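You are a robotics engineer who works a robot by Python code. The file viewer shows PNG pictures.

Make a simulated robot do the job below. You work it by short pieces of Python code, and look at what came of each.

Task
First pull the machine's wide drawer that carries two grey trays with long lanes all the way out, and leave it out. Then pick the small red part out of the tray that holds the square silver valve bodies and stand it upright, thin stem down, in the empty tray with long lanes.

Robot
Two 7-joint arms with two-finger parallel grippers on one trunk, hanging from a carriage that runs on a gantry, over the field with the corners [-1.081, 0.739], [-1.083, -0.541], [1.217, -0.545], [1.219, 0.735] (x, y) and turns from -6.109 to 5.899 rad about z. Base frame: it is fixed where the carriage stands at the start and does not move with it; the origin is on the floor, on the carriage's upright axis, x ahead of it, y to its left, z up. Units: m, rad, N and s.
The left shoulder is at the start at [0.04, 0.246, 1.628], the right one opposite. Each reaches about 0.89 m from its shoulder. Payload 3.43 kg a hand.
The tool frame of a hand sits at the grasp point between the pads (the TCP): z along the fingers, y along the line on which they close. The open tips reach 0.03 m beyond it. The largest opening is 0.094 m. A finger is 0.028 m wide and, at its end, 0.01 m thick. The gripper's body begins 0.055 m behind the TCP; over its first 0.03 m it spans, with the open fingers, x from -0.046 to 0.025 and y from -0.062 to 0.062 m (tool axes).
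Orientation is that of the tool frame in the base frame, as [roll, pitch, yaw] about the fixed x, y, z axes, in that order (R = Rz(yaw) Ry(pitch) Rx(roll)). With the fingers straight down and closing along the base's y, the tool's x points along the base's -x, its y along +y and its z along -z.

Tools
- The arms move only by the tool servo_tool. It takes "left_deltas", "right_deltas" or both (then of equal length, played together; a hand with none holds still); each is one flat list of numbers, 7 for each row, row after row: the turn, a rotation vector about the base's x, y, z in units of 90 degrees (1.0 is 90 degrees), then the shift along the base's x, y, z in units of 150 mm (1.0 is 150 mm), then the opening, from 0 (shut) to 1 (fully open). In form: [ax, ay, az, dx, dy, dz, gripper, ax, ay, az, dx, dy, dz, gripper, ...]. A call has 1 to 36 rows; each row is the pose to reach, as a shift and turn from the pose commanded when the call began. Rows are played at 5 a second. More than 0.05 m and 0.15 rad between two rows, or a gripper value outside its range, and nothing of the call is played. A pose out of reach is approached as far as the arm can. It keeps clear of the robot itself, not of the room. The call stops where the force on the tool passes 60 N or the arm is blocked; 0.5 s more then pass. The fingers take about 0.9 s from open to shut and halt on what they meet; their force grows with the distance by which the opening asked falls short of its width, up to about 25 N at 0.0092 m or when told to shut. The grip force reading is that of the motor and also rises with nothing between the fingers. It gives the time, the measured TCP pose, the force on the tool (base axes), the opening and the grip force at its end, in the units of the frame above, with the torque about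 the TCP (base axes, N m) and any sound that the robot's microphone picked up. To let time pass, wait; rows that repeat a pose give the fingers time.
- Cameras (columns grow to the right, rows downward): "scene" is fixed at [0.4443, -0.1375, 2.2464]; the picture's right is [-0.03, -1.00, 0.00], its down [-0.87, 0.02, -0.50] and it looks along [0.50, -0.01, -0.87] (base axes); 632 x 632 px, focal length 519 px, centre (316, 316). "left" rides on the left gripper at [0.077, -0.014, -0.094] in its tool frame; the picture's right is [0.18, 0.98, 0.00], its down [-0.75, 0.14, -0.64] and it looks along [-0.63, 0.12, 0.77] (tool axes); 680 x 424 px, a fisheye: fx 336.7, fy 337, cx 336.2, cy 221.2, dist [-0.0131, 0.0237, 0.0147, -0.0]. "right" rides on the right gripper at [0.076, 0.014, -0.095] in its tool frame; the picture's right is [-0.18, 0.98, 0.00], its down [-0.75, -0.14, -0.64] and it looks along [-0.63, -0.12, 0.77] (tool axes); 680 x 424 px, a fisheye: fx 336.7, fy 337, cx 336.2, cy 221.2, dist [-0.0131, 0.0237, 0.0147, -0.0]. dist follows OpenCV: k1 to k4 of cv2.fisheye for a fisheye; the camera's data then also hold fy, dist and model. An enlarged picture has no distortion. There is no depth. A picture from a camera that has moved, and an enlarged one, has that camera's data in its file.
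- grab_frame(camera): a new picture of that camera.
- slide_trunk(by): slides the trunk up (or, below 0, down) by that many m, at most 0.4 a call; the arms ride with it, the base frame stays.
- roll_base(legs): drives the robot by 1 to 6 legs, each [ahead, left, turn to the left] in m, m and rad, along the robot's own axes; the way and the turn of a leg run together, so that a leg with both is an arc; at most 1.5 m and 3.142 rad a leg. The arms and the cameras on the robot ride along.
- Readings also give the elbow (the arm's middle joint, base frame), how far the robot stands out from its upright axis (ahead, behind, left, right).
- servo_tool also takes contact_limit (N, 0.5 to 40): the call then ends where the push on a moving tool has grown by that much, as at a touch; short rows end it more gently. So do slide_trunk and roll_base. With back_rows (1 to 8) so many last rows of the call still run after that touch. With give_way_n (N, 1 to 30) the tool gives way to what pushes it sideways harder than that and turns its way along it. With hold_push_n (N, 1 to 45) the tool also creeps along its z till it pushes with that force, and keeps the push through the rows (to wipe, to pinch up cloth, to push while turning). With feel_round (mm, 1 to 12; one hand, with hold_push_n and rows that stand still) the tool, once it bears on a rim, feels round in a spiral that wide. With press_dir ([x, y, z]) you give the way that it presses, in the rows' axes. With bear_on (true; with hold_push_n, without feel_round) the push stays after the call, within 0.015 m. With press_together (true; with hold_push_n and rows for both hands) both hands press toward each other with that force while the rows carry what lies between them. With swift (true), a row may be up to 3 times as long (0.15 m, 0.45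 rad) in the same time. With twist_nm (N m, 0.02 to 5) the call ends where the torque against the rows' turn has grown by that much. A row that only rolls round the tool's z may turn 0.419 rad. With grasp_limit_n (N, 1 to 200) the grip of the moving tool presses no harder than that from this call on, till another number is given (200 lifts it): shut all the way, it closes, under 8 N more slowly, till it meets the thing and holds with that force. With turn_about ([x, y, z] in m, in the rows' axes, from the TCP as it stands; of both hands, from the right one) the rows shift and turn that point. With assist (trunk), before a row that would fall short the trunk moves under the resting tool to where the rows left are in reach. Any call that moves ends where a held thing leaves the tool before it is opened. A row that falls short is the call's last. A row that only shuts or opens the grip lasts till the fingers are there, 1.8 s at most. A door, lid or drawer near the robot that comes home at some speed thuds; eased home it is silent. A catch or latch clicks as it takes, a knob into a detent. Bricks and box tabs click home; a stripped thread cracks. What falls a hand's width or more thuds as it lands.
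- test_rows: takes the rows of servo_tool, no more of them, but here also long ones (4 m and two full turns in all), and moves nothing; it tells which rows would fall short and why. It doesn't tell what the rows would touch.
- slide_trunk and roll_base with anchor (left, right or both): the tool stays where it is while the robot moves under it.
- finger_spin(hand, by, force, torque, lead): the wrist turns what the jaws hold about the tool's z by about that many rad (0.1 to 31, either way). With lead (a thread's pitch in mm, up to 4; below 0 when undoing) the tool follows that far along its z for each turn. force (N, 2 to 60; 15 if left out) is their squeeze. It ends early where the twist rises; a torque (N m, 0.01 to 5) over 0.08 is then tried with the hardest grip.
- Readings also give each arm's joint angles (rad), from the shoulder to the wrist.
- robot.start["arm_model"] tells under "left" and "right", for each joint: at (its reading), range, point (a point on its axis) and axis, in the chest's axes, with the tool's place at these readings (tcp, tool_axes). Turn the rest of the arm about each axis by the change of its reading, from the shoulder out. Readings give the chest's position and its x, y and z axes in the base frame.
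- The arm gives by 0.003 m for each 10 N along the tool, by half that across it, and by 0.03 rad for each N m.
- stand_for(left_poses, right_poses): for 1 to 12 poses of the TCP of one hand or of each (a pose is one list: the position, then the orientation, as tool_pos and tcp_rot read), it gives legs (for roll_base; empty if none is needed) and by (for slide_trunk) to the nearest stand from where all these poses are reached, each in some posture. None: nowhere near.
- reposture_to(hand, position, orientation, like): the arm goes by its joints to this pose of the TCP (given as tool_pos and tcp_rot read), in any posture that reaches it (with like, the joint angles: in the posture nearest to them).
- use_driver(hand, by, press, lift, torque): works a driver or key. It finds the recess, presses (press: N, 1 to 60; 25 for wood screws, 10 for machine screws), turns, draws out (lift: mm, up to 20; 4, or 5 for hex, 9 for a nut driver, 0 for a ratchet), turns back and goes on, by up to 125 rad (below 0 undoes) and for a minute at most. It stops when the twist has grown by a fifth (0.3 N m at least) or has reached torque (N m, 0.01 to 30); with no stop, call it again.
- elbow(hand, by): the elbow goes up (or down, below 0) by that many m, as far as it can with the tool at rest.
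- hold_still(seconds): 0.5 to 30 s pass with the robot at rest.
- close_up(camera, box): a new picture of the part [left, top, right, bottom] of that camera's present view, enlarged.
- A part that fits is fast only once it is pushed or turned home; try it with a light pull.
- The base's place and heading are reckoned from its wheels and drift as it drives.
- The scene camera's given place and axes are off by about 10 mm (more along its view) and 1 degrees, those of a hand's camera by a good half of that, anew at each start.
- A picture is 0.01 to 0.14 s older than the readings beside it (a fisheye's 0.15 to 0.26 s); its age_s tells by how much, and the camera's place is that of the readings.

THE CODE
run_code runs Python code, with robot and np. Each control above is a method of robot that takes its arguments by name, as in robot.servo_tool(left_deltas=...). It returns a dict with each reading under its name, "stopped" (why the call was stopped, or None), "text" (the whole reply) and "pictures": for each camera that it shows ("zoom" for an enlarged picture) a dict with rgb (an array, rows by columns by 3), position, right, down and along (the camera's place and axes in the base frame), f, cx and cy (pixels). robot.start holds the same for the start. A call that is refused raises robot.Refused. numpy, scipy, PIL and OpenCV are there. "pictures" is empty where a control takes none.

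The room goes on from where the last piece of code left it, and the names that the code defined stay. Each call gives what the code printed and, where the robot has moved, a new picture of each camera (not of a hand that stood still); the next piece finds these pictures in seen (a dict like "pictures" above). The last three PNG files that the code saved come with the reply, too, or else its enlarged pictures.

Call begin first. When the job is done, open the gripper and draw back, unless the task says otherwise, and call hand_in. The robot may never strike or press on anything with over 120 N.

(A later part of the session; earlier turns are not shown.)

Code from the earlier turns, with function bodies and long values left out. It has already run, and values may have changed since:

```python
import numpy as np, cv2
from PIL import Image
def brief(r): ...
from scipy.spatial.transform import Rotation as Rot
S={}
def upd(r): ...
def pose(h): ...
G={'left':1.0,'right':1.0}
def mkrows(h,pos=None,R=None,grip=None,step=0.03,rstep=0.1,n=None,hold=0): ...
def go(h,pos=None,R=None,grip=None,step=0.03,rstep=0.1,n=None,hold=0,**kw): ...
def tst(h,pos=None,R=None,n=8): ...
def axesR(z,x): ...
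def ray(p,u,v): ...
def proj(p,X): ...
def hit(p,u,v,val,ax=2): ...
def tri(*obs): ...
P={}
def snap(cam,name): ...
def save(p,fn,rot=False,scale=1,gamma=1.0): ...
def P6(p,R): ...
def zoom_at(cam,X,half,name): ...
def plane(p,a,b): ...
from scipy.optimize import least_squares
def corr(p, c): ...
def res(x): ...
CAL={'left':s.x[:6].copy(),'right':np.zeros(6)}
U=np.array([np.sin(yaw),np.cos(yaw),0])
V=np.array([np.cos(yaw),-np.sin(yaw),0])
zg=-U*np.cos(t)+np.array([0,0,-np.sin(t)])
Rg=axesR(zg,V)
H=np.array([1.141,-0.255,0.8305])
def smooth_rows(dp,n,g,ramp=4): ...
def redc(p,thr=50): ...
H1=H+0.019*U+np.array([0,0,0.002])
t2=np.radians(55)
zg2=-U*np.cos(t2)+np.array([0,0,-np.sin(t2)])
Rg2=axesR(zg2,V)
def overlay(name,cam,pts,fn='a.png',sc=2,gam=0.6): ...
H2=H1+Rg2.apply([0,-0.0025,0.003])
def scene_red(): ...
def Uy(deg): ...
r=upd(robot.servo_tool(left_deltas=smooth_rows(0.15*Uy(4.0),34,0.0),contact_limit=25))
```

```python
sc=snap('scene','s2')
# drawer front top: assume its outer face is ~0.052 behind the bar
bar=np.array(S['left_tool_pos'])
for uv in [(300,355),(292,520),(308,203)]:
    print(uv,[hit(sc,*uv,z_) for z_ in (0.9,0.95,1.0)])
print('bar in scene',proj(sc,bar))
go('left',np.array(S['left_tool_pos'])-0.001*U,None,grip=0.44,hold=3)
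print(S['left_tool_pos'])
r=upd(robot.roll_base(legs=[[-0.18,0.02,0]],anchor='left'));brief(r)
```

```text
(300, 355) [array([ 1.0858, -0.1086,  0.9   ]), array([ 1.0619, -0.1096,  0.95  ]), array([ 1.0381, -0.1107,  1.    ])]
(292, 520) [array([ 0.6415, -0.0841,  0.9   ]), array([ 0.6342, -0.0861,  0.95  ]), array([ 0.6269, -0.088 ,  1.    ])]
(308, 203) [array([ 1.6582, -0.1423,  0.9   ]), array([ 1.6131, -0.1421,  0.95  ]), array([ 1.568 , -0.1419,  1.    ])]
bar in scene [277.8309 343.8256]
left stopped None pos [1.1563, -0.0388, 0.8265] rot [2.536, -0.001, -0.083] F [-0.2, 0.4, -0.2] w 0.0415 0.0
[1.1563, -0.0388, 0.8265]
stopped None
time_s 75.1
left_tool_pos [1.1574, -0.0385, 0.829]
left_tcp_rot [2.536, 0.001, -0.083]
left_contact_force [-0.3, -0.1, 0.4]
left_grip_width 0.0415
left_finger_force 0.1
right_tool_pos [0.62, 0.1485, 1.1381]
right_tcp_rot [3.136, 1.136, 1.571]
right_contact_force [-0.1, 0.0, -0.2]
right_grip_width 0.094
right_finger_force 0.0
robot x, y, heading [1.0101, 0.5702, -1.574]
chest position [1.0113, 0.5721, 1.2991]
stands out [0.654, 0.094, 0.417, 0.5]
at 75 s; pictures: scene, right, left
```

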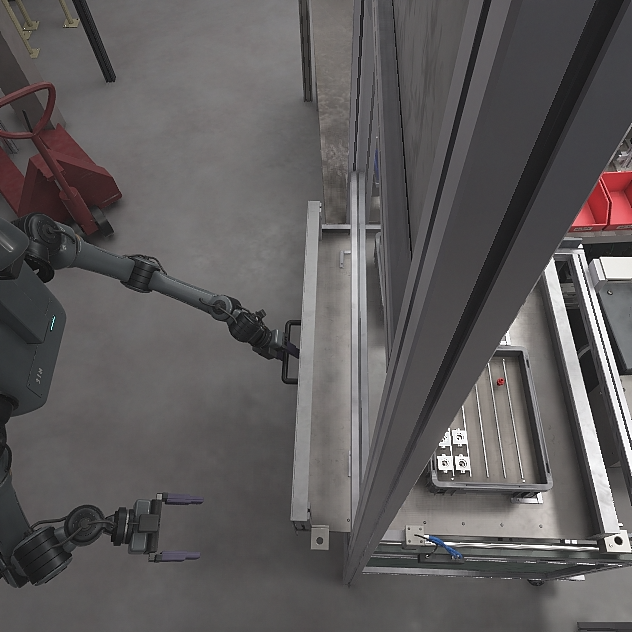

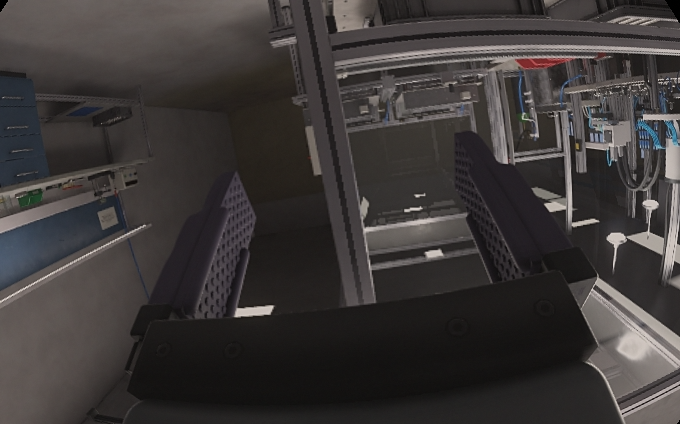

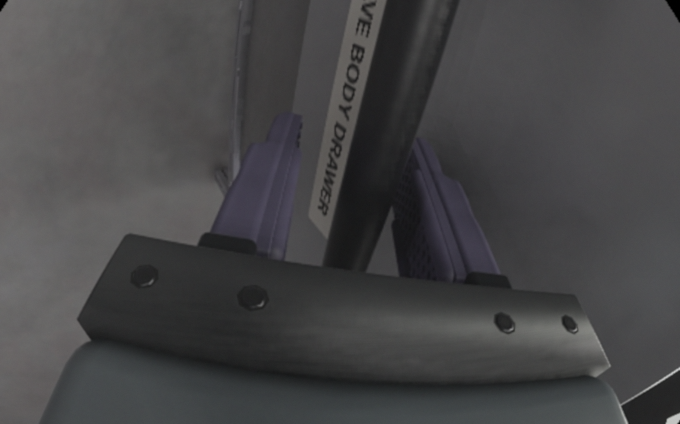

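```python
p0,R0=pose('left')
go('left',p0+R0.apply([0,0.0035,0.001]),None,n=2)
go('left',grip=0.0,hold=4)
r=upd(robot.servo_tool(left_deltas=smooth_rows(0.19*Uy(4.0),36,0.0),contact_limit=25))
brief(r);print(r['left_ft_torque'],r['left_joint angles'],r['left_elbow'])
scene_red()
```

```text
left stopped None pos [1.1572, -0.042, 0.8299] rot [2.536, 0.001, -0.083] F [0.3, 0.3, -0.3] w 0.0415 0.0
left stopped None pos [1.1573, -0.042, 0.8294] rot [2.536, -0.001, -0.083] F [0.7, 1.2, 0.5] w 0.0223 25.5
stopped None
time_s 86.2
left_tool_pos [1.1708, 0.1419, 0.8296]
left_tcp_rot [2.535, -0.002, -0.08]
left_contact_force [1.0, -7.6, -0.1]
left_grip_width 0.0223
left_finger_force 24.9
right_tool_pos [0.621, 0.1468, 1.1387]
right_tcp_rot [3.136, 1.136, 1.571]
right_contact_force [-0.5, 0.3, -0.6]
right_grip_width 0.094
right_finger_force 0.1
robot x, y, heading [1.0102, 0.5703, -1.574]
chest position [1.0119, 0.5724, 1.3005]
stands out [0.465, 0.094, 0.52, 0.5]
[-0.03, -0.16, 0.03] [0.059, 0.667, -0.775, 2.012, -0.087, -1.141, -0.576] [1.4506, 0.4923, 1.0249]
no red
at 86 s; pictures: scene, left
```

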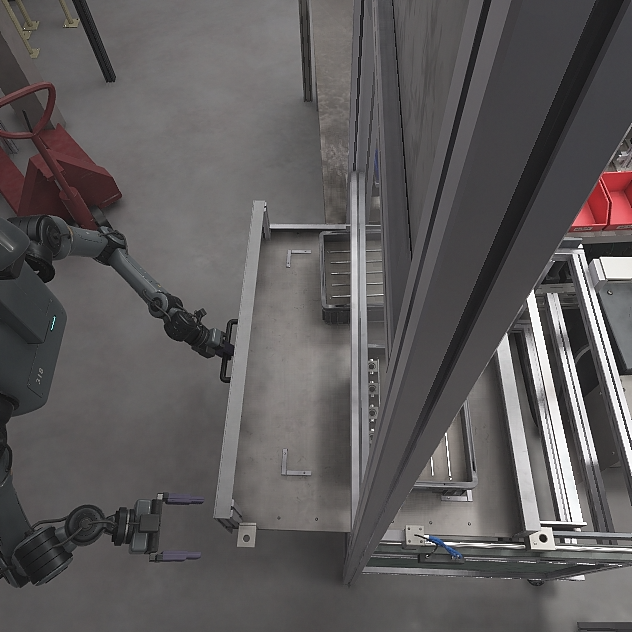

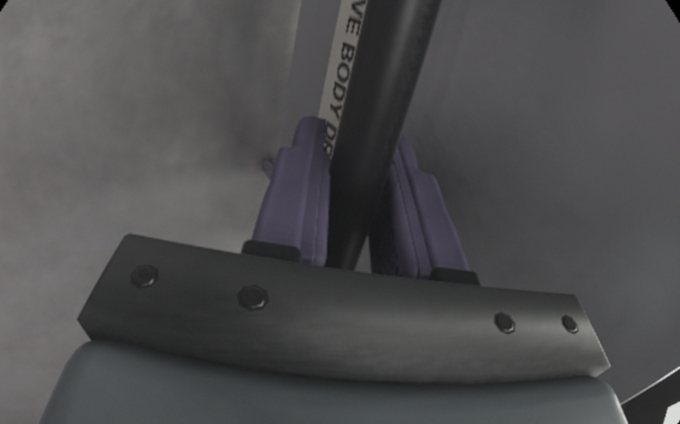

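```python
go('left',np.array(S['left_tool_pos'])-0.003*U+[0,0,0.002],None,grip=0.44,hold=3)
r=upd(robot.roll_base(legs=[[-0.155,0.0,0]],anchor='left'));brief(r)
r=upd(robot.slide_trunk(by=0.06,anchor='left'));brief(r);print(r['left_joint angles'],r['left_elbow'],r['right_elbow'])
```

```text
left stopped None pos [1.1697, 0.145, 0.8322] rot [2.535, -0.002, -0.08] F [-0.4, -0.9, 0.0] w 0.0412 0.0
stopped None
time_s 90.7
left_tool_pos [1.1678, 0.142, 0.8317]
left_tcp_rot [2.535, 0.0, -0.081]
left_contact_force [-1.2, 0.7, 0.8]
left_grip_width 0.0412
left_finger_force 0.1
right_tool_pos [0.6204, 0.3014, 1.1378]
right_tcp_rot [3.136, 1.135, 1.57]
right_contact_force [1.0, 0.9, -0.7]
right_grip_width 0.094
right_finger_force 0.0
robot x, y, heading [1.0103, 0.7216, -1.581]
chest position [1.0125, 0.7254, 1.3004]
stands out [0.625, 0.094, 0.435, 0.5]
stopped None
time_s 92.2
left_tool_pos [1.1697, 0.1414, 0.8317]
left_tcp_rot [2.535, -0.002, -0.081]
left_contact_force [-0.4, 0.8, 0.1]
left_grip_width 0.0412
left_finger_force 0.0
right_tool_pos [0.6208, 0.3004, 1.1979]
right_tcp_rot [3.135, 1.136, 1.57]
right_contact_force [0.0, 0.9, -0.1]
right_grip_width 0.094
right_finger_force 0.1
robot x, y, heading [1.0103, 0.7215, -1.581]
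chest position [1.0113, 0.7251, 1.3578]
stands out [0.626, 0.094, 0.434, 0.501]
[0.344, 0.374, -0.681, 1.393, -0.23, -0.913, -0.689] [1.3626, 0.5502, 1.0644] [0.5925, 0.6905, 1.066]
at 92 s; pictures: scene, right, left
```

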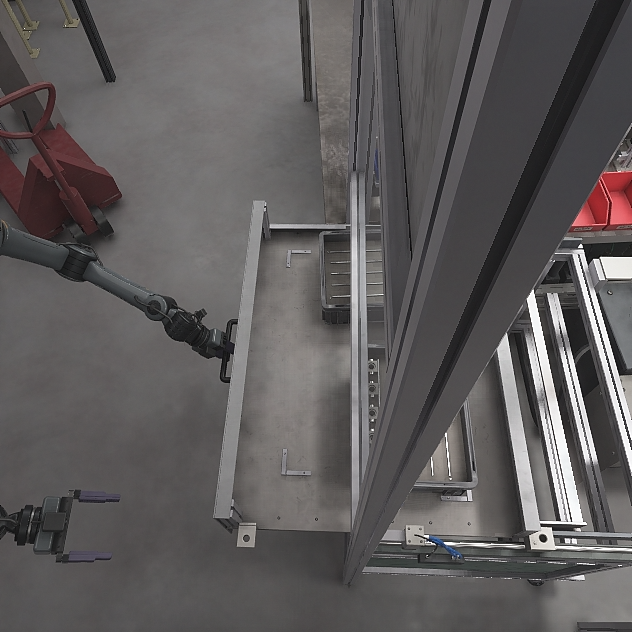

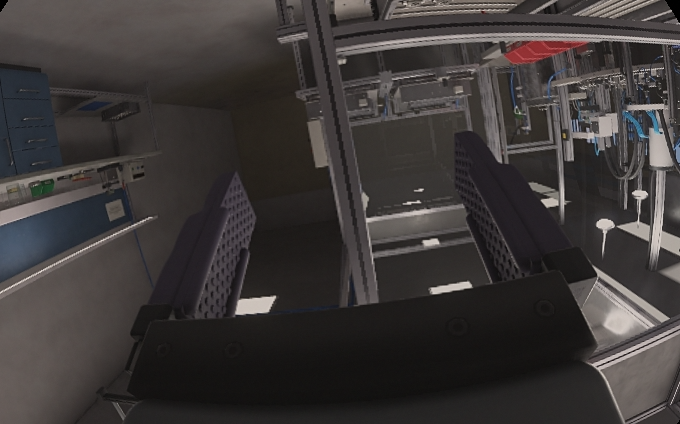

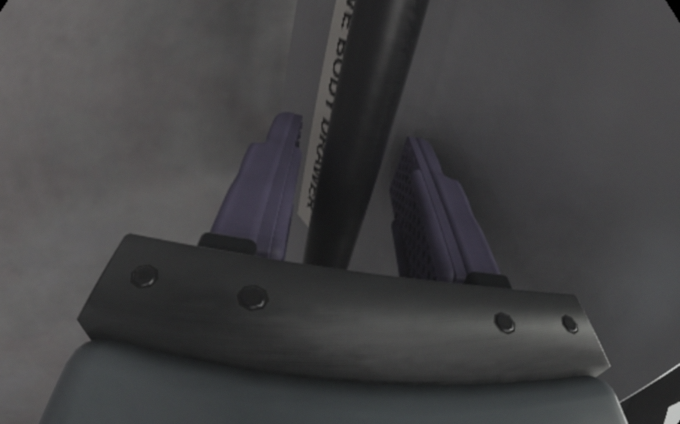

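```python
p0,R0=pose('left')
go('left',p0+R0.apply([0,-0.004,0.001]),None,n=2)
go('left',grip=0.0,hold=4)
tst('left',np.array(S['left_tool_pos'])+0.42*Uy(4),None,n=20)
r=upd(robot.servo_tool(left_deltas=smooth_rows(0.17*Uy(4.2),36,0.0),contact_limit=20))
brief(r);print(r['left_ft_torque'],r['left_joint angles'],r['left_elbow'])
scene_red()
```

```text
left stopped None pos [1.1688, 0.1443, 0.8286] rot [2.535, -0.002, -0.081] F [0.5, 0.6, -0.5] w 0.0412 0.1
left stopped None pos [1.1695, 0.1425, 0.8293] rot [2.531, 0.0, -0.082] F [-0.4, -1.8, 1.4] w 0.0223 24.7
every row is in reach
stopped None
time_s 102.3
left_tool_pos [1.1812, 0.3087, 0.8295]
left_tcp_rot [2.53, -0.003, -0.081]
left_contact_force [-0.7, -7.8, -0.2]
left_grip_width 0.0223
left_finger_force 25.0
right_tool_pos [0.6201, 0.2999, 1.1993]
right_tcp_rot [3.136, 1.139, 1.569]
right_contact_force [0.2, -0.3, 0.3]
right_grip_width 0.094
right_finger_force 0.0
robot x, y, heading [1.0103, 0.7215, -1.581]
chest position [1.0114, 0.7236, 1.3584]
stands out [0.462, 0.094, 0.521, 0.502]
[0.08, 0.08, -0.06] [0.031, 0.674, -0.88, 1.885, 0.126, -0.991, -0.691] [1.4502, 0.6519, 1.0788]
red px 2 376.0 378.5 [ 1.0201 -0.3243  0.87  ]
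at 102 s; pictures: scene, left
```

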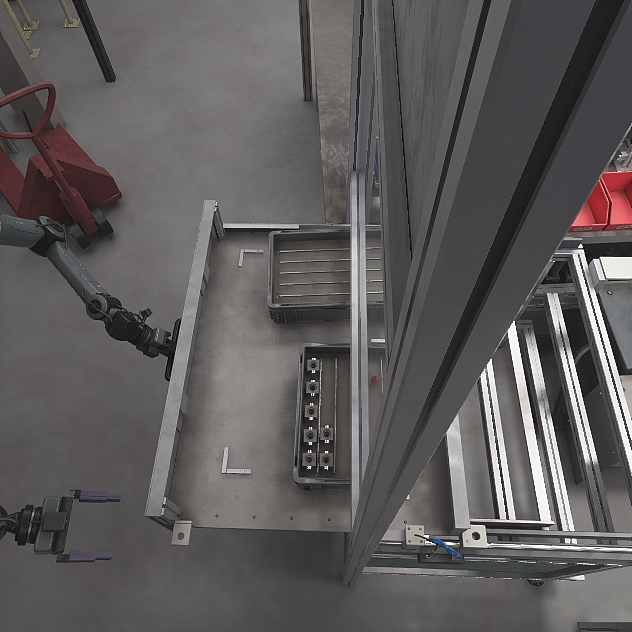

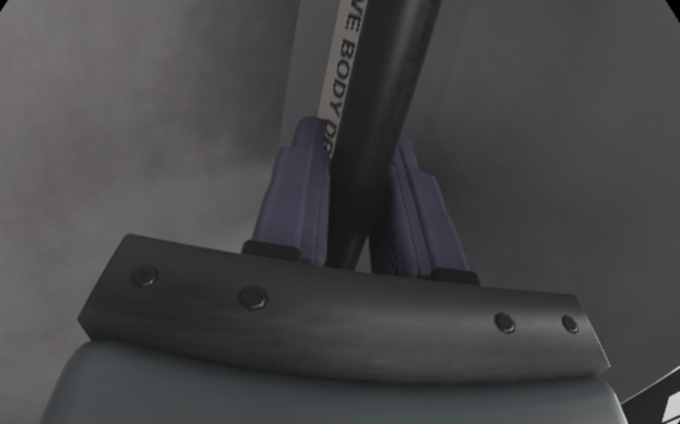

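```python
r=upd(robot.servo_tool(left_deltas=smooth_rows(0.12*Uy(4.2),32,0.0),contact_limit=15))
brief(r);print(r['left_ft_torque'],r['left_joint angles'],r['left_elbow'])
scene_red()
if r['stopped'] is None:
    r=upd(robot.servo_tool(left_deltas=smooth_rows(0.07*Uy(4.2),36,0.0),contact_limit=12))
    print(r['text'])
    scene_red()
```

```text
stopped None
time_s 108.9
left_tool_pos [1.1912, 0.4277, 0.8287]
left_tcp_rot [2.527, -0.001, -0.08]
left_contact_force [-0.5, -8.1, 0.5]
left_grip_width 0.0223
left_finger_force 24.7
right_tool_pos [0.62, 0.2997, 1.1993]
right_tcp_rot [3.136, 1.139, 1.569]
right_contact_force [-1.0, 0.1, -0.2]
right_grip_width 0.094
right_finger_force 0.1
robot x, y, heading [1.0103, 0.7215, -1.581]
chest position [1.0113, 0.7234, 1.3584]
stands out [0.462, 0.094, 0.55, 0.502]
[-0.01, -0.18, 0.06] [-0.113, 0.817, -1.154, 2.072, 0.679, -0.935, -0.956] [1.4826, 0.6979, 1.1036]
red px 17 332.11764705882354 377.4117647058824 [ 1.0268 -0.199   0.87  ]
time_s: 116.2
left_tool_pos: [1.1951, 0.4918, 0.8303]
left_tcp_rot: [2.527, -0.001, -0.08]
left_contact_force: [1.0, -17.1, -0.1]
left_ft_torque: [0.16, 0.05, -0.07]
left_grip_width: 0.0223
left_finger_force: 24.6
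left_joint angles: [-0.234, 0.831, -1.251, 2.122, 0.942, -0.827, -1.133]
left_elbow: [1.489, 0.7302, 1.1151]
right_tool_pos: [0.6207, 0.2962, 1.1995]
right_tcp_rot: [3.136, 1.139, 1.569]
right_contact_force: [-0.9, 0.2, 0.2]
right_ft_torque: [-0.01, -0.03, 0.0]
right_grip_width: 0.094
right_finger_force: 0.1
right_joint angles: [-0.08, 0.478, 0.752, 2.51, -1.452, -0.693, 1.503]
right_elbow: [0.5895, 0.6907, 1.0656]
left joints allow a turn about the tool's z of: [1.92, -4.712]
trunk travel left (down, up): [-0.513, 0.268]
robot x, y, heading: [1.0103, 0.7214, -1.581]
stands out: [0.464, 0.094, 0.551, 0.502]
chest position: [1.0125, 0.7224, 1.3572]
chest axes: [[-0.0084, -1.0, 0.0027], [1.0, -0.0084, 0.0001], [-0.0001, 0.0027, 1.0]]
red px 17 309.5882352941176 377.11764705882354 [ 1.0294 -0.1346  0.87  ]
at 116 s; pictures: scene, left
```

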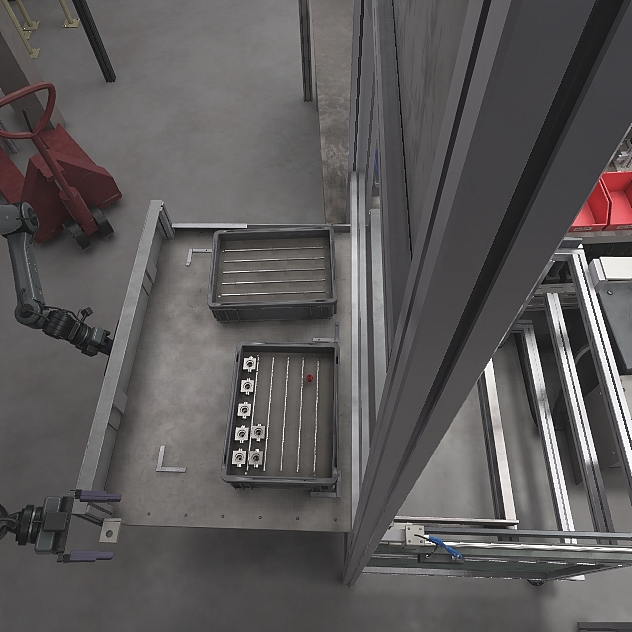

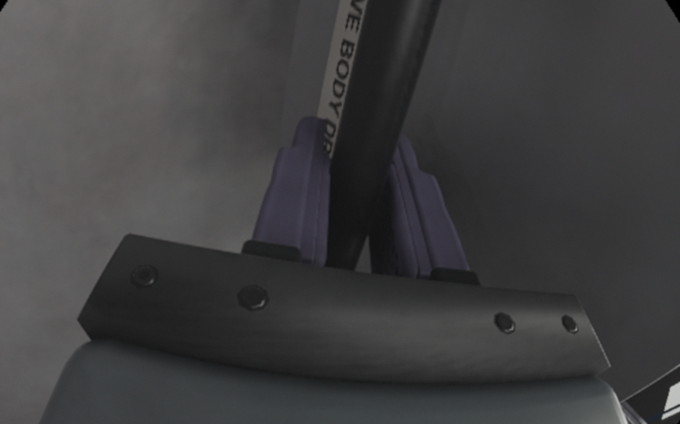

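```python
za=robot.close_up(camera='scene',box=[289,357,329,397])['pictures']['zoom']
r=upd(robot.servo_tool(left_deltas=smooth_rows(0.012*Uy(4.2),16,0.0),contact_limit=10))
print(r['stopped'],r['left_tool_pos'],r['left_contact_force'],r['left_grip_width'],[l for l in r['text'].split('\n') if 'sound' in l or 'click' in l])
zb=robot.close_up(camera='scene',box=[289,357,329,397])['pictures']['zoom']
for z in (za,zb):
    vv,uu=np.nonzero(redc(z,35));print(uu.mean(),vv.mean(),hit(z,uu.mean(),vv.mean(),0.87))
zc=robot.close_up(camera='scene',box=[380,490,480,590])['pictures']['zoom']
save(zb,'a.png',gamma=0.7);save(zc,'b.png')
```

```text
stopped in row 10 (left hand): the force on the tool changed by as much as was asked; the commanded pose now lies on the row's line, as far along as the tool got [1.1952, 0.4919, 0.8304] [-1.4, -10.3, 1.3] 0.0223 []
327.2872797891524 325.62227770842003 [ 1.0279 -0.1349  0.87  ]
327.3559627932806 325.5250590031931 [ 1.0279 -0.1349  0.87  ]
at 119 s; pictures: scene, a.png, b.png
```

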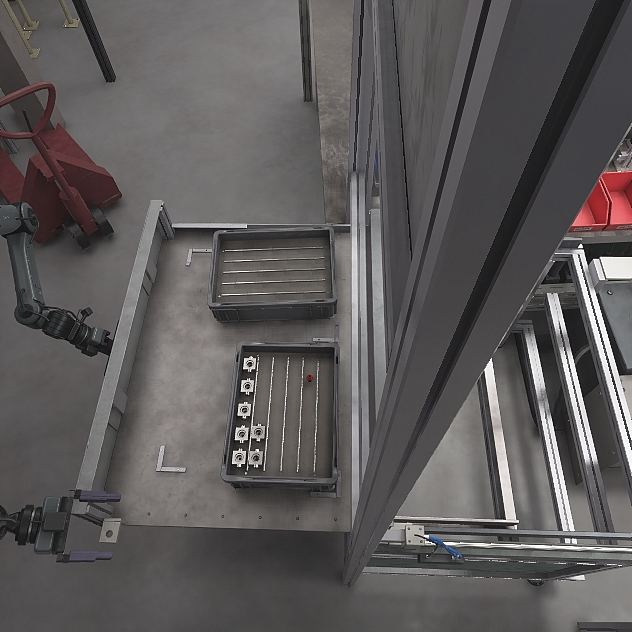

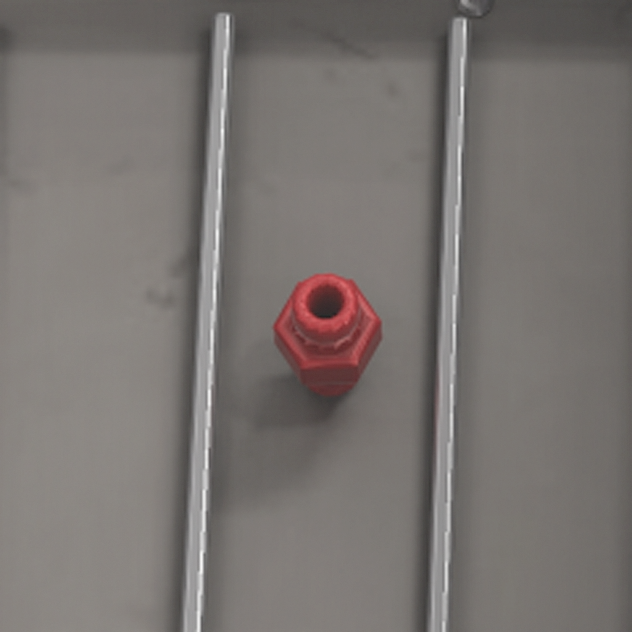

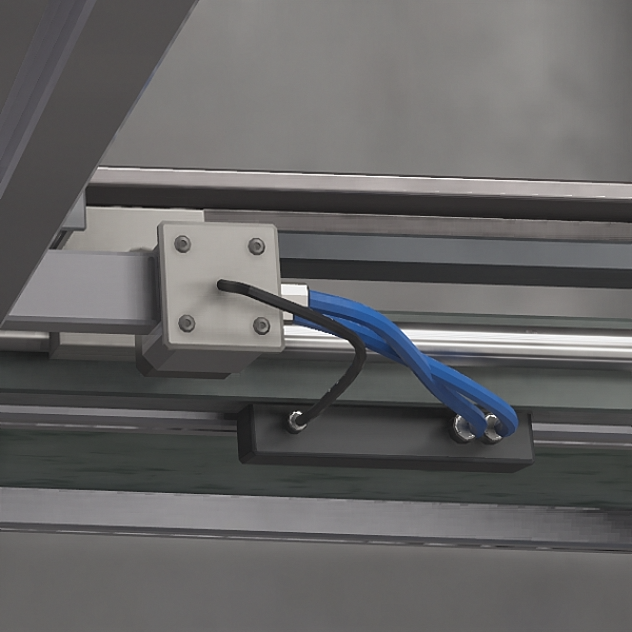

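```python
p0,R0=pose('left')
go('left',p0-0.003*U,None,grip=0.44,hold=3)
p0,R0=pose('left')
tst('left',p0+R0.apply([0,0,-0.07]),None)
go('left',p0+R0.apply([0,0,-0.07]),None,step=0.008,contact_limit=8)
r=upd(robot.slide_trunk(by=0.25));brief(r);print(r['left_joint angles'],r['left_elbow'])
zb=robot.close_up(camera='scene',box=[289,357,329,397])['pictures']['zoom']
vv,uu=np.nonzero(redc(zb,35));print(uu.mean(),vv.mean(),hit(zb,uu.mean(),vv.mean(),0.87))
zc=robot.close_up(camera='scene',box=[180,215,360,395])['pictures']['zoom'];P['trays']=zc
save(zc,'b.png',gamma=0.7)
```

```text
left stopped None pos [1.1935, 0.4953, 0.8274] rot [2.532, -0.002, -0.08] F [0.0, 0.1, -0.7] w 0.0413 0.0
every row is in reach
left stopped None pos [1.1968, 0.5358, 0.8863] rot [2.532, -0.002, -0.08] F [-0.7, -0.5, -0.7] w 0.0413 0.2
stopped None
time_s 126.6
left_tool_pos [1.1978, 0.5348, 1.1341]
left_tcp_rot [2.532, -0.002, -0.08]
left_contact_force [-0.4, 0.2, -0.6]
left_grip_width 0.0413
left_finger_force 0.1
right_tool_pos [0.6203, 0.3007, 1.4479]
right_tcp_rot [3.135, 1.135, 1.568]
right_contact_force [-0.2, -0.7, 0.1]
right_grip_width 0.094
right_finger_force 0.0
robot x, y, heading [1.0103, 0.7215, -1.581]
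chest position [1.0125, 0.725, 1.6068]
stands out [0.461, 0.098, 0.554, 0.503]
[-0.349, 0.846, -1.299, 2.33, 1.229, -0.789, -1.44] [1.4928, 0.756, 1.3733]
327.12638208537436 325.24646606018194 [ 1.028  -0.1349  0.87  ]
at 127 s; pictures: scene, right, left, b.png
```

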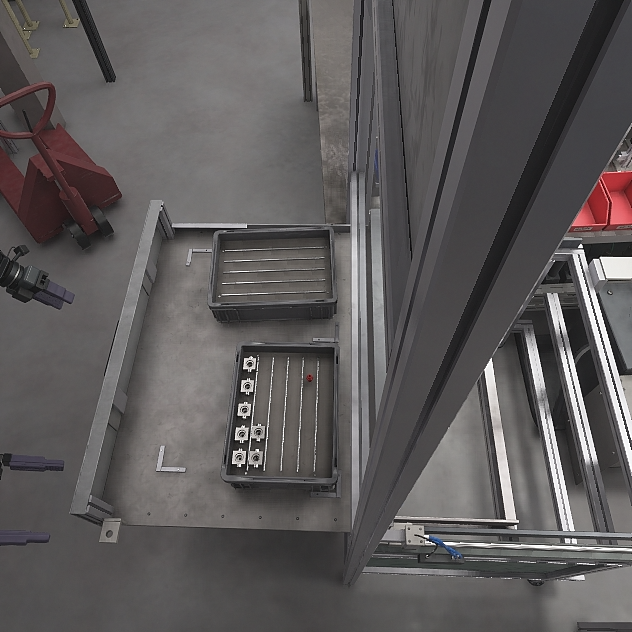

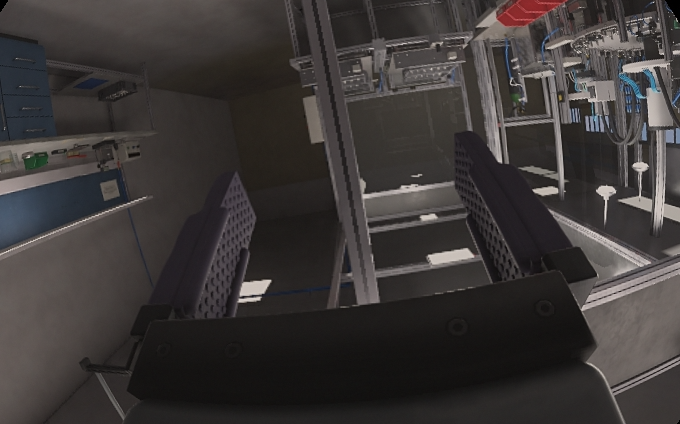

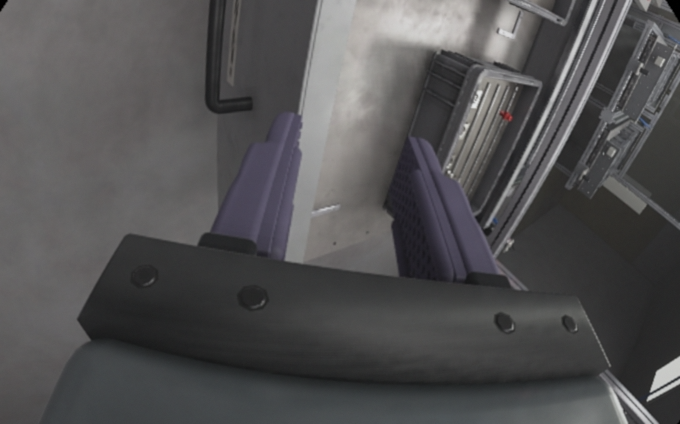

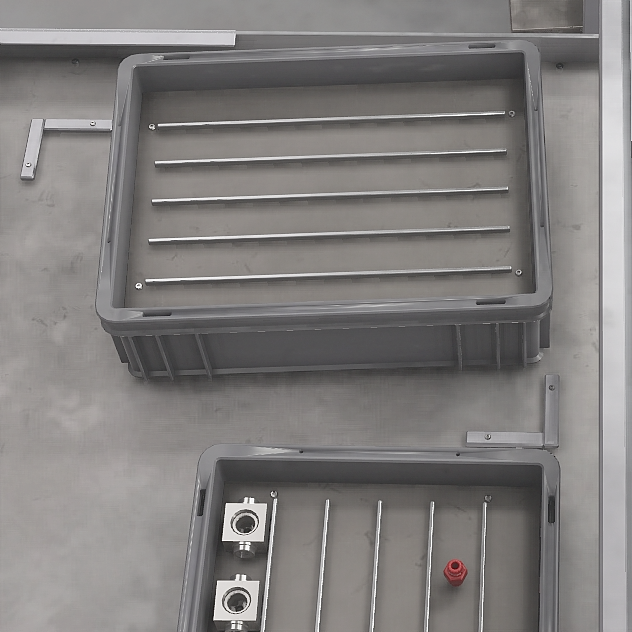

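```python
Rd=axesR([0,0,-1],U)
tst('left',[1.2,0.33,1.16],Rd,n=20)
go('left',[1.2,0.33,1.16],Rd,grip=1.0)
print(S['left_joint angles'],S['left_elbow'])
tst('right',[0.75,0.33,1.2],Rd,n=20)
go('right',[0.75,0.33,1.2],Rd,grip=1.0)
print(S['right_joint angles'],S['right_elbow'])
r=upd(robot.roll_base(legs=[[0.33,0.0,0]]));brief(r)
```

```text
left hand would fall short: row 9, 10, 11, 12, 13, 14, 15, 16, 17, 18, 19, 20 (row 9: the arm would meet the robot's body; short by 0.004 m and 0.017 rad; another posture of the arm reaches the last pose; with assist the robot looks for a place from which the rows are in reach)
left stopped None pos [1.199, 0.4463, 1.1465] rot [2.797, 0.123, 0.598] F [0.6, -0.1, 0.0] w 0.0935 0.0
[-0.482, -0.148, -0.447, 2.25, 1.477, -1.051, -2.203] [1.1943, 0.8122, 1.2996]
every row is in reach
right stopped None pos [0.7496, 0.331, 1.2012] rot [-3.141, 0.001, 1.485] F [-0.7, -1.0, -0.1] w 0.094 0.0
[1.082, 0.918, -1.405, 1.939, -1.461, -0.353, 2.623] [0.5128, 0.4835, 1.5062]
stopped None
time_s 133.8
left_tool_pos [1.1969, 0.1171, 1.1463]
left_tcp_rot [2.795, 0.122, 0.6]
left_contact_force [-0.8, -0.7, -0.4]
left_grip_width 0.0935
left_finger_force 0.1
right_tool_pos [0.7478, 0.0012, 1.2002]
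right_tcp_rot [3.141, 0.001, 1.487]
right_contact_force [0.2, -0.3, 0.1]
right_grip_width 0.094
right_finger_force 0.1
robot x, y, heading [1.0121, 0.3959, -1.583]
chest position [1.0103, 0.3956, 1.6075]
stands out [0.483, 0.163, 0.311, 0.57]
at 134 s; pictures: scene, right, left
```

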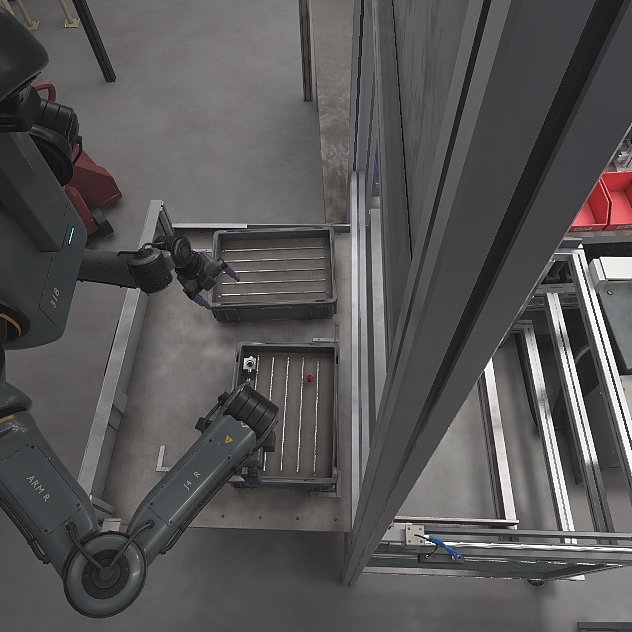

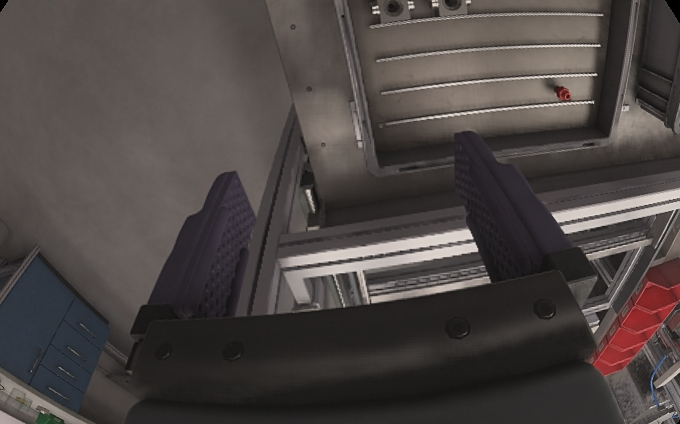

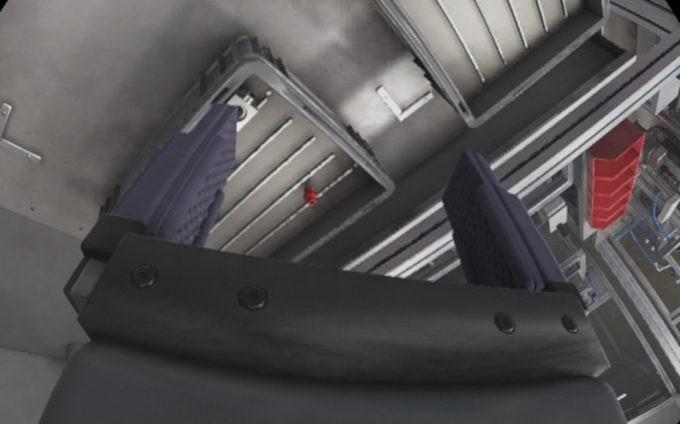

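```python
a=robot.close_up(camera='left',box=[280,166,340,226])['pictures']['zoom'];P['pl0']=a
b=robot.close_up(camera='right',box=[533,63,593,123])['pictures']['zoom'];P['pr0']=b
save(a,'a.png',gamma=0.7);save(b,'b.png',gamma=0.7)
def cen(p,thr=35):
    vv,uu=np.nonzero(redc(p,thr));return uu.mean(),vv.mean()
print(tri((corr(a,CAL['left']),*cen(a)),(b,*cen(b))))
print(tri((corr(a,CAL['left']),*cen(a)),(zb,*cen(zb))))
print(S['left_joint angles'],S['right_joint angles'])
```

```text
(array([ 1.0465, -0.1065,  0.8972]), [0.0029, 0.0029])
(array([ 1.029 , -0.134 ,  0.8653]), [0.0013, 0.0013])
[-0.485, -0.152, -0.447, 2.248, 1.468, -1.045, -2.196] [1.08, 0.918, -1.403, 1.937, -1.459, -0.353, 2.621]
at 134 s; pictures: a.png, b.png
```

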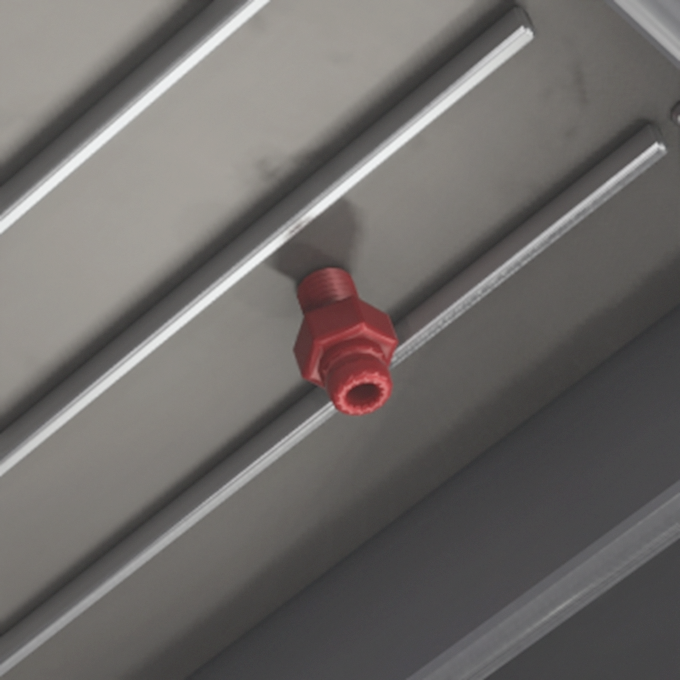

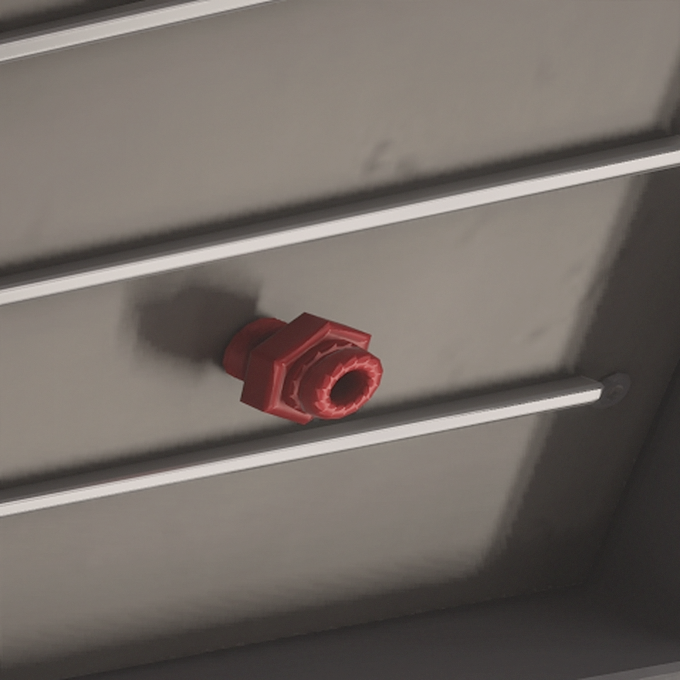

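```python
try:
    r=upd(robot.reposture_to(hand='left',position=[1.17,0.03,1.17],orientation=[float(x) for x in Rd.as_euler('xyz')],like=[0.0,0.1,-0.4,1.7,0.0,-1.6,0.3]))
    print(r['text'])
except robot.Refused as e: print('refused',e)
```

```text
refused it found no way there; nothing moved
at 134 s; pictures: scene
```

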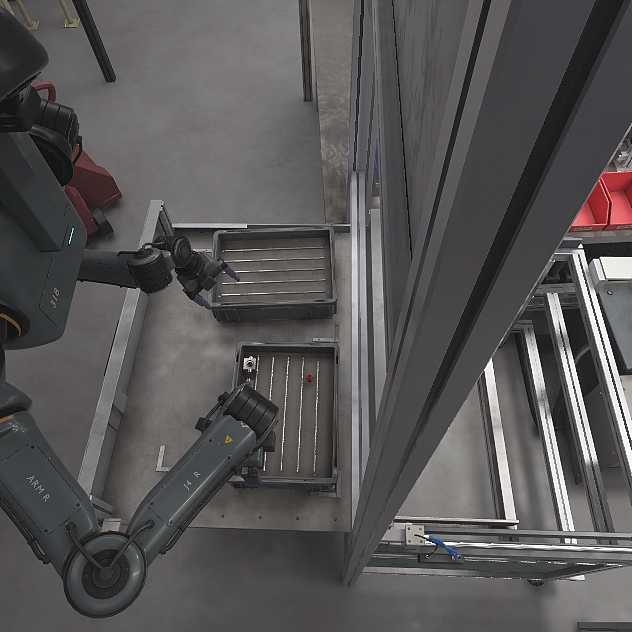

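```python
AM=robot.start['arm_model']
def fk(h,q,full=False):
    m=AM[h];T=np.eye(4);pts=[]
    for i in range(7):
        ax=np.array(m['axis'][i]);ax=ax/np.linalg.norm(ax);pt=np.array(m['point'][i])
        pts.append(T[:3,:3]@pt+T[:3,3])
        Ri=Rot.from_rotvec(ax*(q[i]-m['at'][i])).as_matrix()
        Ti=np.eye(4);Ti[:3,:3]=Ri;Ti[:3,3]=pt-Ri@pt
        T=T@Ti
    C=np.array(S['chest axes']).T;c=np.array(S['chest position'])
    pos=c+C@(T[:3,:3]@np.array(m['tcp'])+T[:3,3]);R=Rot.from_matrix(C@T[:3,:3]@np.array(m['tool_axes']).T)
    if full: return pos,R,[c+C@p for p in pts]
    return pos,R
p_,R_=fk('left',S['left_joint angles']);print(p_,R_.as_euler('xyz'),S['left_tool_pos'],S['left_tcp_rot'])
p0,R0=pose('left')
for tgt,R in [([1.25,0.02,1.15],R0),([1.3,0.05,1.15],R0),([1.25,0.0,1.15],Rd),([1.33,0.02,1.15],Rd)]:
    print(tgt);tst('left',tgt,R,n=14)
```

```text
[1.1966 0.1171 1.1465] [2.794  0.1231 0.5988] [1.1969, 0.1171, 1.1463] [2.795, 0.122, 0.6]
[1.25, 0.02, 1.15]
left hand would fall short: row 1, 2, 3, 4, 5, 6, 7, 8, 9, 10, 11, 12, 13, 14 (row 1: the arm would meet the robot's body; short by 0.008 m and 0.0 rad; another posture of the arm reaches the last pose; with assist the robot looks for a place from which the rows are in reach)
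[1.3, 0.05, 1.15]
left hand would fall short: row 1, 2, 3 (row 1: the arm would meet the robot's body; short by 0.009 m and 0.0 rad; another posture of the arm reaches the last pose; with assist the robot looks for a place from which the rows are in reach)
[1.25, 0.0, 1.15]
left hand would fall short: row 1, 2, 3, 4, 5, 6, 7, 8, 9, 10, 11, 12, 13, 14 (row 1: the arm would meet the robot's body; short by 0.009 m and 0.07 rad; another posture of the arm reaches the last pose; with assist the robot looks for a place from which the rows are in reach)
[1.33, 0.02, 1.15]
left hand would fall short: row 1, 2, 3, 4, 5, 6, 7, 8, 9, 10, 11, 12, 13, 14 (row 1: the arm would meet the robot's body; short by 0.012 m and 0.07 rad; another posture of the arm reaches the last pose; with assist the robot looks for a place from which the rows are in reach)
at 134 s; pictures: scene
```

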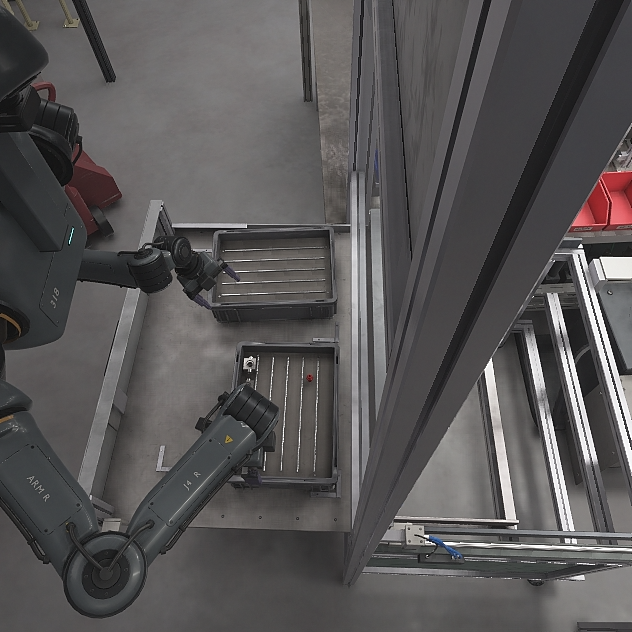

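```python
def ik(h,pos,R,q0,w=0.02):
    lo,hi=np.array(AM[h]['range']).T
    def f(q):
        p,Rq=fk(h,q);return np.r_[(p-pos)*10,(Rq*R.inv()).as_rotvec()*3,w*(q-q0)]
    s=least_squares(f,np.clip(q0,lo+1e-3,hi-1e-3),bounds=(lo,hi));return s.x,np.linalg.norm(s.fun[:6])
def jrows(h,q1,n,g):
    q0=np.array(S[h+'_joint angles']);p0,R0=fk(h,q0);rows=[];ps=[]
    for i in range(1,n+1):
        p,R=fk(h,q0+(np.array(q1)-q0)*i/n);ps.append(p)
        rows+=list((R*R0.inv()).as_rotvec()/(np.pi/2))+list((p-p0)/0.15)+[g]
    return [float(x) for x in rows],np.array(ps)
q1,e=ik('left',np.array([1.33,0.03,1.17]),Rd,np.array([-0.1,0.25,-0.3,1.9,0,-1.7,0.1]));print(q1,e)
rows,ps=jrows('left',q1,24,1.0);print(ps[::3])
print(robot.test_rows(left_deltas=rows)['text'])
for tgt,R in [([1.36,0.10,1.15],Rg2),([1.36,0.10,1.15],R0)]:
    print(tgt);tst('left',tgt,R,n=14)
```

```text
[-0.1501  0.0053  0.1861  2.0601  0.0971 -1.9151 -0.3517] 0.00023454037755748526
[[1.1993 0.1058 1.1468]
 [1.2076 0.0762 1.1486]
 [1.2172 0.0533 1.1506]
 [1.229  0.0367 1.1526]
 [1.2438 0.0261 1.1546]
 [1.2623 0.021  1.157 ]
 [1.2846 0.0209 1.1603]
 [1.3107 0.0251 1.1654]]
left hand would fall short: row 22, 23, 24 (row 22: the arm would meet the robot's body; short by 0.012 m and 0.07 rad; another posture of the arm reaches the last pose; with assist the robot looks for a place from which the rows are in reach)
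[1.36, 0.1, 1.15]
every row is in reach
[1.36, 0.1, 1.15]
left hand would fall short: row 10 (row 10: the arm would meet the robot's body; short by 0.012 m and 0.0 rad; another posture of the arm reaches the last pose; with assist the robot looks for a place from which the rows are in reach)
at 134 s; pictures: scene
```

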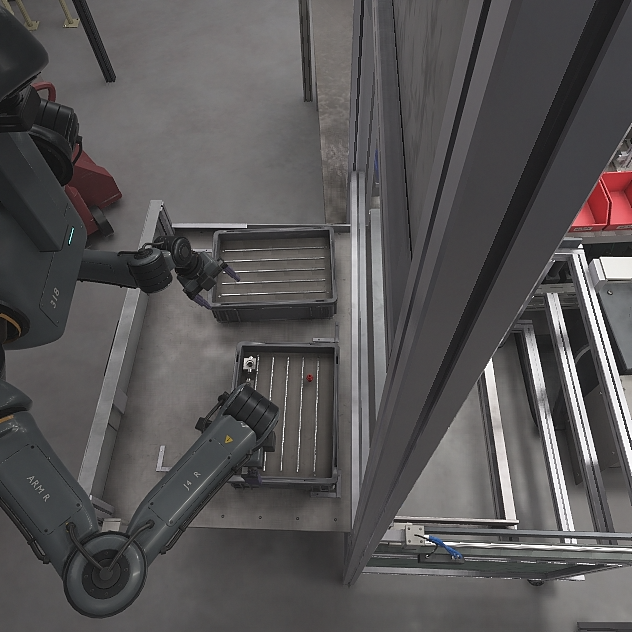

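```python
go('left',[1.36,0.10,1.15],Rg2,n=14)
print(S['left_joint angles'],S['left_elbow'])
try:
    r=upd(robot.reposture_to(hand='left',position=[1.2,0.0,1.14],orientation=[float(x) for x in Rd.as_euler('xyz')],like=[-0.1,0.25,-0.4,1.8,0.0,-1.6,0.3]))
    print(r['text'])
except robot.Refused as e: print('refused',e)
```

```text
left stopped None pos [1.3605, 0.0999, 1.1512] rot [2.533, 0.001, -0.086] F [-0.2, 0.7, -0.3] w 0.0935 0.0
[-0.649, 0.049, 0.541, 2.241, -0.908, -0.813, -1.028] [1.2887, 0.5371, 1.3225]
refused it found no way there; nothing moved
at 137 s; pictures: scene, left
```

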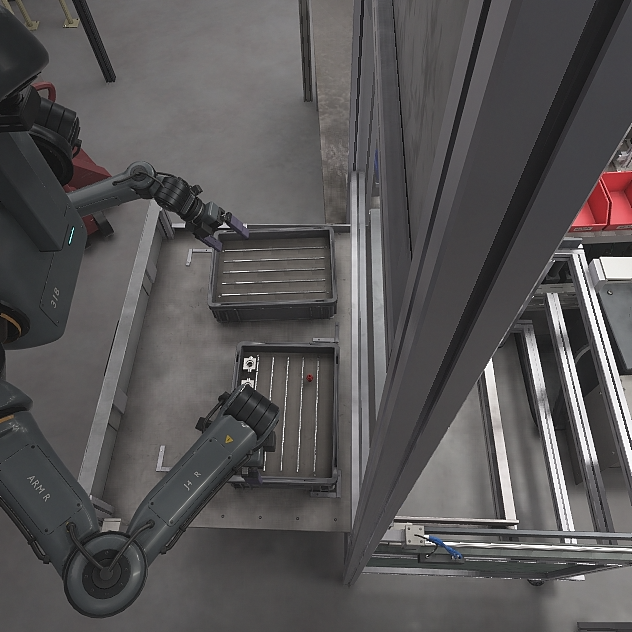

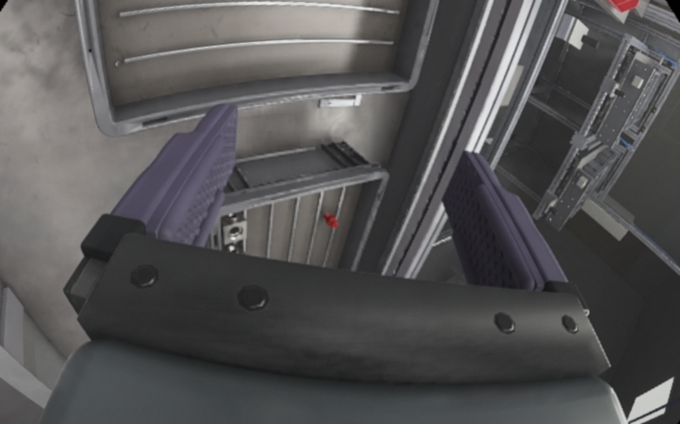

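```python
def pathrows(h,wps,g=None,step=0.03,rstep=0.1):
    p0,R0=pose(h);pa,Ra=p0,R0;rows=[]
    g=G[h] if g is None else g
    for pb,Rb in wps:
        pb=np.array(pb,float);rv=(Rb*Ra.inv()).as_rotvec()
        n=max(1,int(np.ceil(max(np.linalg.norm(pb-pa)/step,np.linalg.norm(rv)/rstep))))
        for i in range(1,n+1):
            p=pa+(pb-pa)*i/n;R=Rot.from_rotvec(rv*i/n)*Ra
            rows+=list((R*R0.inv()).as_rotvec()/(np.pi/2))+list((p-p0)/0.15)+[g]
        pa,Ra=pb,Rb
    return [float(x) for x in rows]
def path(h,wps,do=True,step=0.03,rstep=0.1,**kw):
    rows=pathrows(h,wps,None,step,rstep)
    t=robot.test_rows(**{h+'_deltas':rows})['text']
    ok='every row is in reach' in t
    if not ok or not do: print(len(rows)//7,t)
    if ok and do:
        r=upd(robot.servo_tool(**{h+'_deltas':rows},**kw))
        print(h,'stopped',r['stopped'],'pos',r[h+'_tool_pos'],'rot',r[h+'_tcp_rot'],'F',r[h+'_contact_force'],'w',r[h+'_grip_width'],'q',r[h+'_joint angles'],'elb',r[h+'_elbow'])
        return r['stopped'] is None
    return ok
def Rt(deg,yawdeg=0):
    a=np.radians(deg);Rz=Rot.from_euler('z',yawdeg,degrees=True)
    return Rz*axesR(-U*np.sin(a)+np.array([0,0,-np.cos(a)]),U)
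ok=path('left',[([1.28,0.0,1.13],Rt(35)),([1.2,-0.02,1.09],Rt(10))])
```

```text
left stopped None pos [1.1994, -0.0193, 1.0894] rot [-3.14, 0.17, 1.494] F [0.2, 0.3, -0.3] w 0.0935 q [-0.136, 0.038, -0.175, 1.822, 0.065, -1.511, 0.045] elb [1.2652, 0.3718, 1.2681]
at 142 s; pictures: scene, left
```

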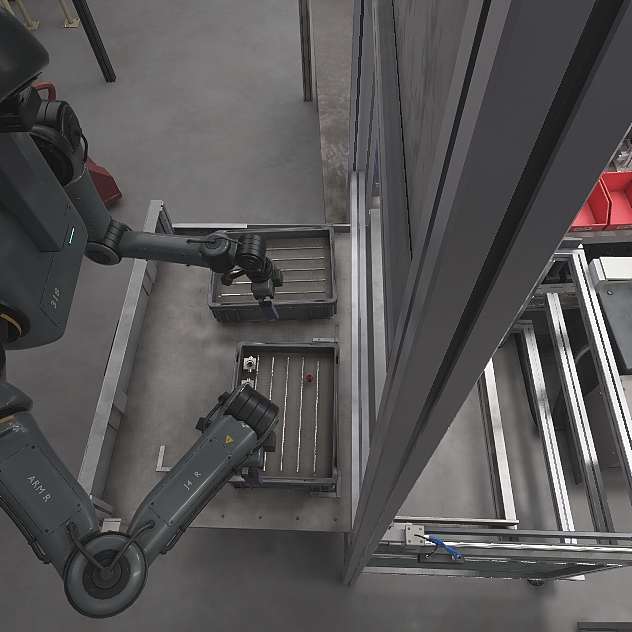

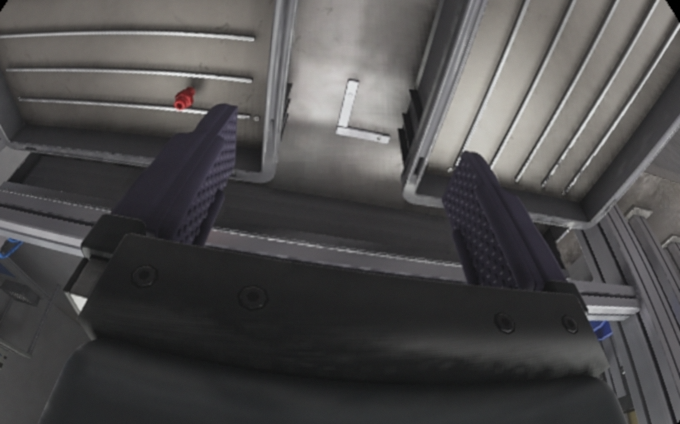

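```python
r=upd(robot.slide_trunk(by=-0.12,anchor='left'));brief(r)
r=upd(robot.roll_base(legs=[[0.05,0,0]]));brief(r)
X0=np.array([1.035,-0.125,0.875])
def zoom_at(cam,X,half,name):
    p=snap(cam,name+'_full');u,v=proj(corr(p,CAL[cam]) if cam in CAL else p,X)
    H_,W_=p['rgb'].shape[:2]
    u=float(np.clip(u,half,W_-half));v=float(np.clip(v,half,H_-half))
    z=robot.close_up(camera=cam,box=[int(u-half),int(v-half),int(u+half),int(v+half)])['pictures']['zoom'];P[name]=z
    z['tcp']=pose(cam) if cam!='scene' else None
    return z
views=[('v1',[1.05,0.02,1.03],Rt(10)),('v2',[1.05,-0.07,1.03],Rt(0)),('v3',[1.13,-0.05,1.03],Rt(0,-35))]
for n,p_,R_ in views:
    if not path('left',[(p_,R_)]): break
    zoom_at('left',X0,70,n);save(P[n],n+'.png',gamma=0.7)
```

```text
stopped None
time_s 143.5
left_tool_pos [1.2006, -0.0215, 1.0899]
left_tcp_rot [-3.138, 0.171, 1.494]
left_contact_force [-0.3, -0.4, 1.0]
left_grip_width 0.0935
left_finger_force 0.0
right_tool_pos [0.7478, 0.0009, 1.1153]
right_tcp_rot [3.141, 0.001, 1.487]
right_contact_force [0.3, 0.0, 0.2]
right_grip_width 0.094
right_finger_force 0.1
robot x, y, heading [1.0121, 0.3954, -1.583]
chest position [1.0099, 0.395, 1.5242]
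stands out [0.483, 0.094, 0.316, 0.57]
stopped None
time_s 144.9
left_tool_pos [1.1984, -0.0689, 1.0895]
left_tcp_rot [-3.138, 0.171, 1.492]
left_contact_force [-0.3, 0.0, 0.4]
left_grip_width 0.0935
left_finger_force 0.1
right_tool_pos [0.7484, -0.0484, 1.116]
right_tcp_rot [3.141, 0.001, 1.487]
right_contact_force [0.6, 1.7, -0.2]
right_grip_width 0.094
right_finger_force 0.2
robot x, y, heading [1.0089, 0.3455, -1.578]
chest position [1.0083, 0.3468, 1.524]
stands out [0.483, 0.094, 0.316, 0.57]
left stopped None pos [1.0512, 0.0202, 1.0297] rot [3.137, 0.176, 1.488] F [-0.1, 0.5, 0.2] w 0.0935 q [-0.051, 0.243, -0.81, 1.944, 0.155, -1.607, 0.607] elb [1.3161, 0.3006, 1.1906]
left stopped None pos [1.0496, -0.0714, 1.0309] rot [-3.137, -0.002, 1.485] F [0.4, -0.3, 0.4] w 0.0935 q [0.096, -0.042, -0.515, 1.635, 0.087, -1.738, 0.351] elb [1.2279, 0.2451, 1.1914]
left stopped None pos [1.1291, -0.0488, 1.0298] rot [-3.141, 0.005, 0.882] F [0.5, -0.7, -0.1] w 0.0935 q [-0.059, -0.024, -0.26, 1.803, -0.199, -1.752, -0.229] elb [1.2383, 0.2933, 1.1822]
at 150 s; pictures: scene, right, left, v1.png, v2.png, v3.png
```

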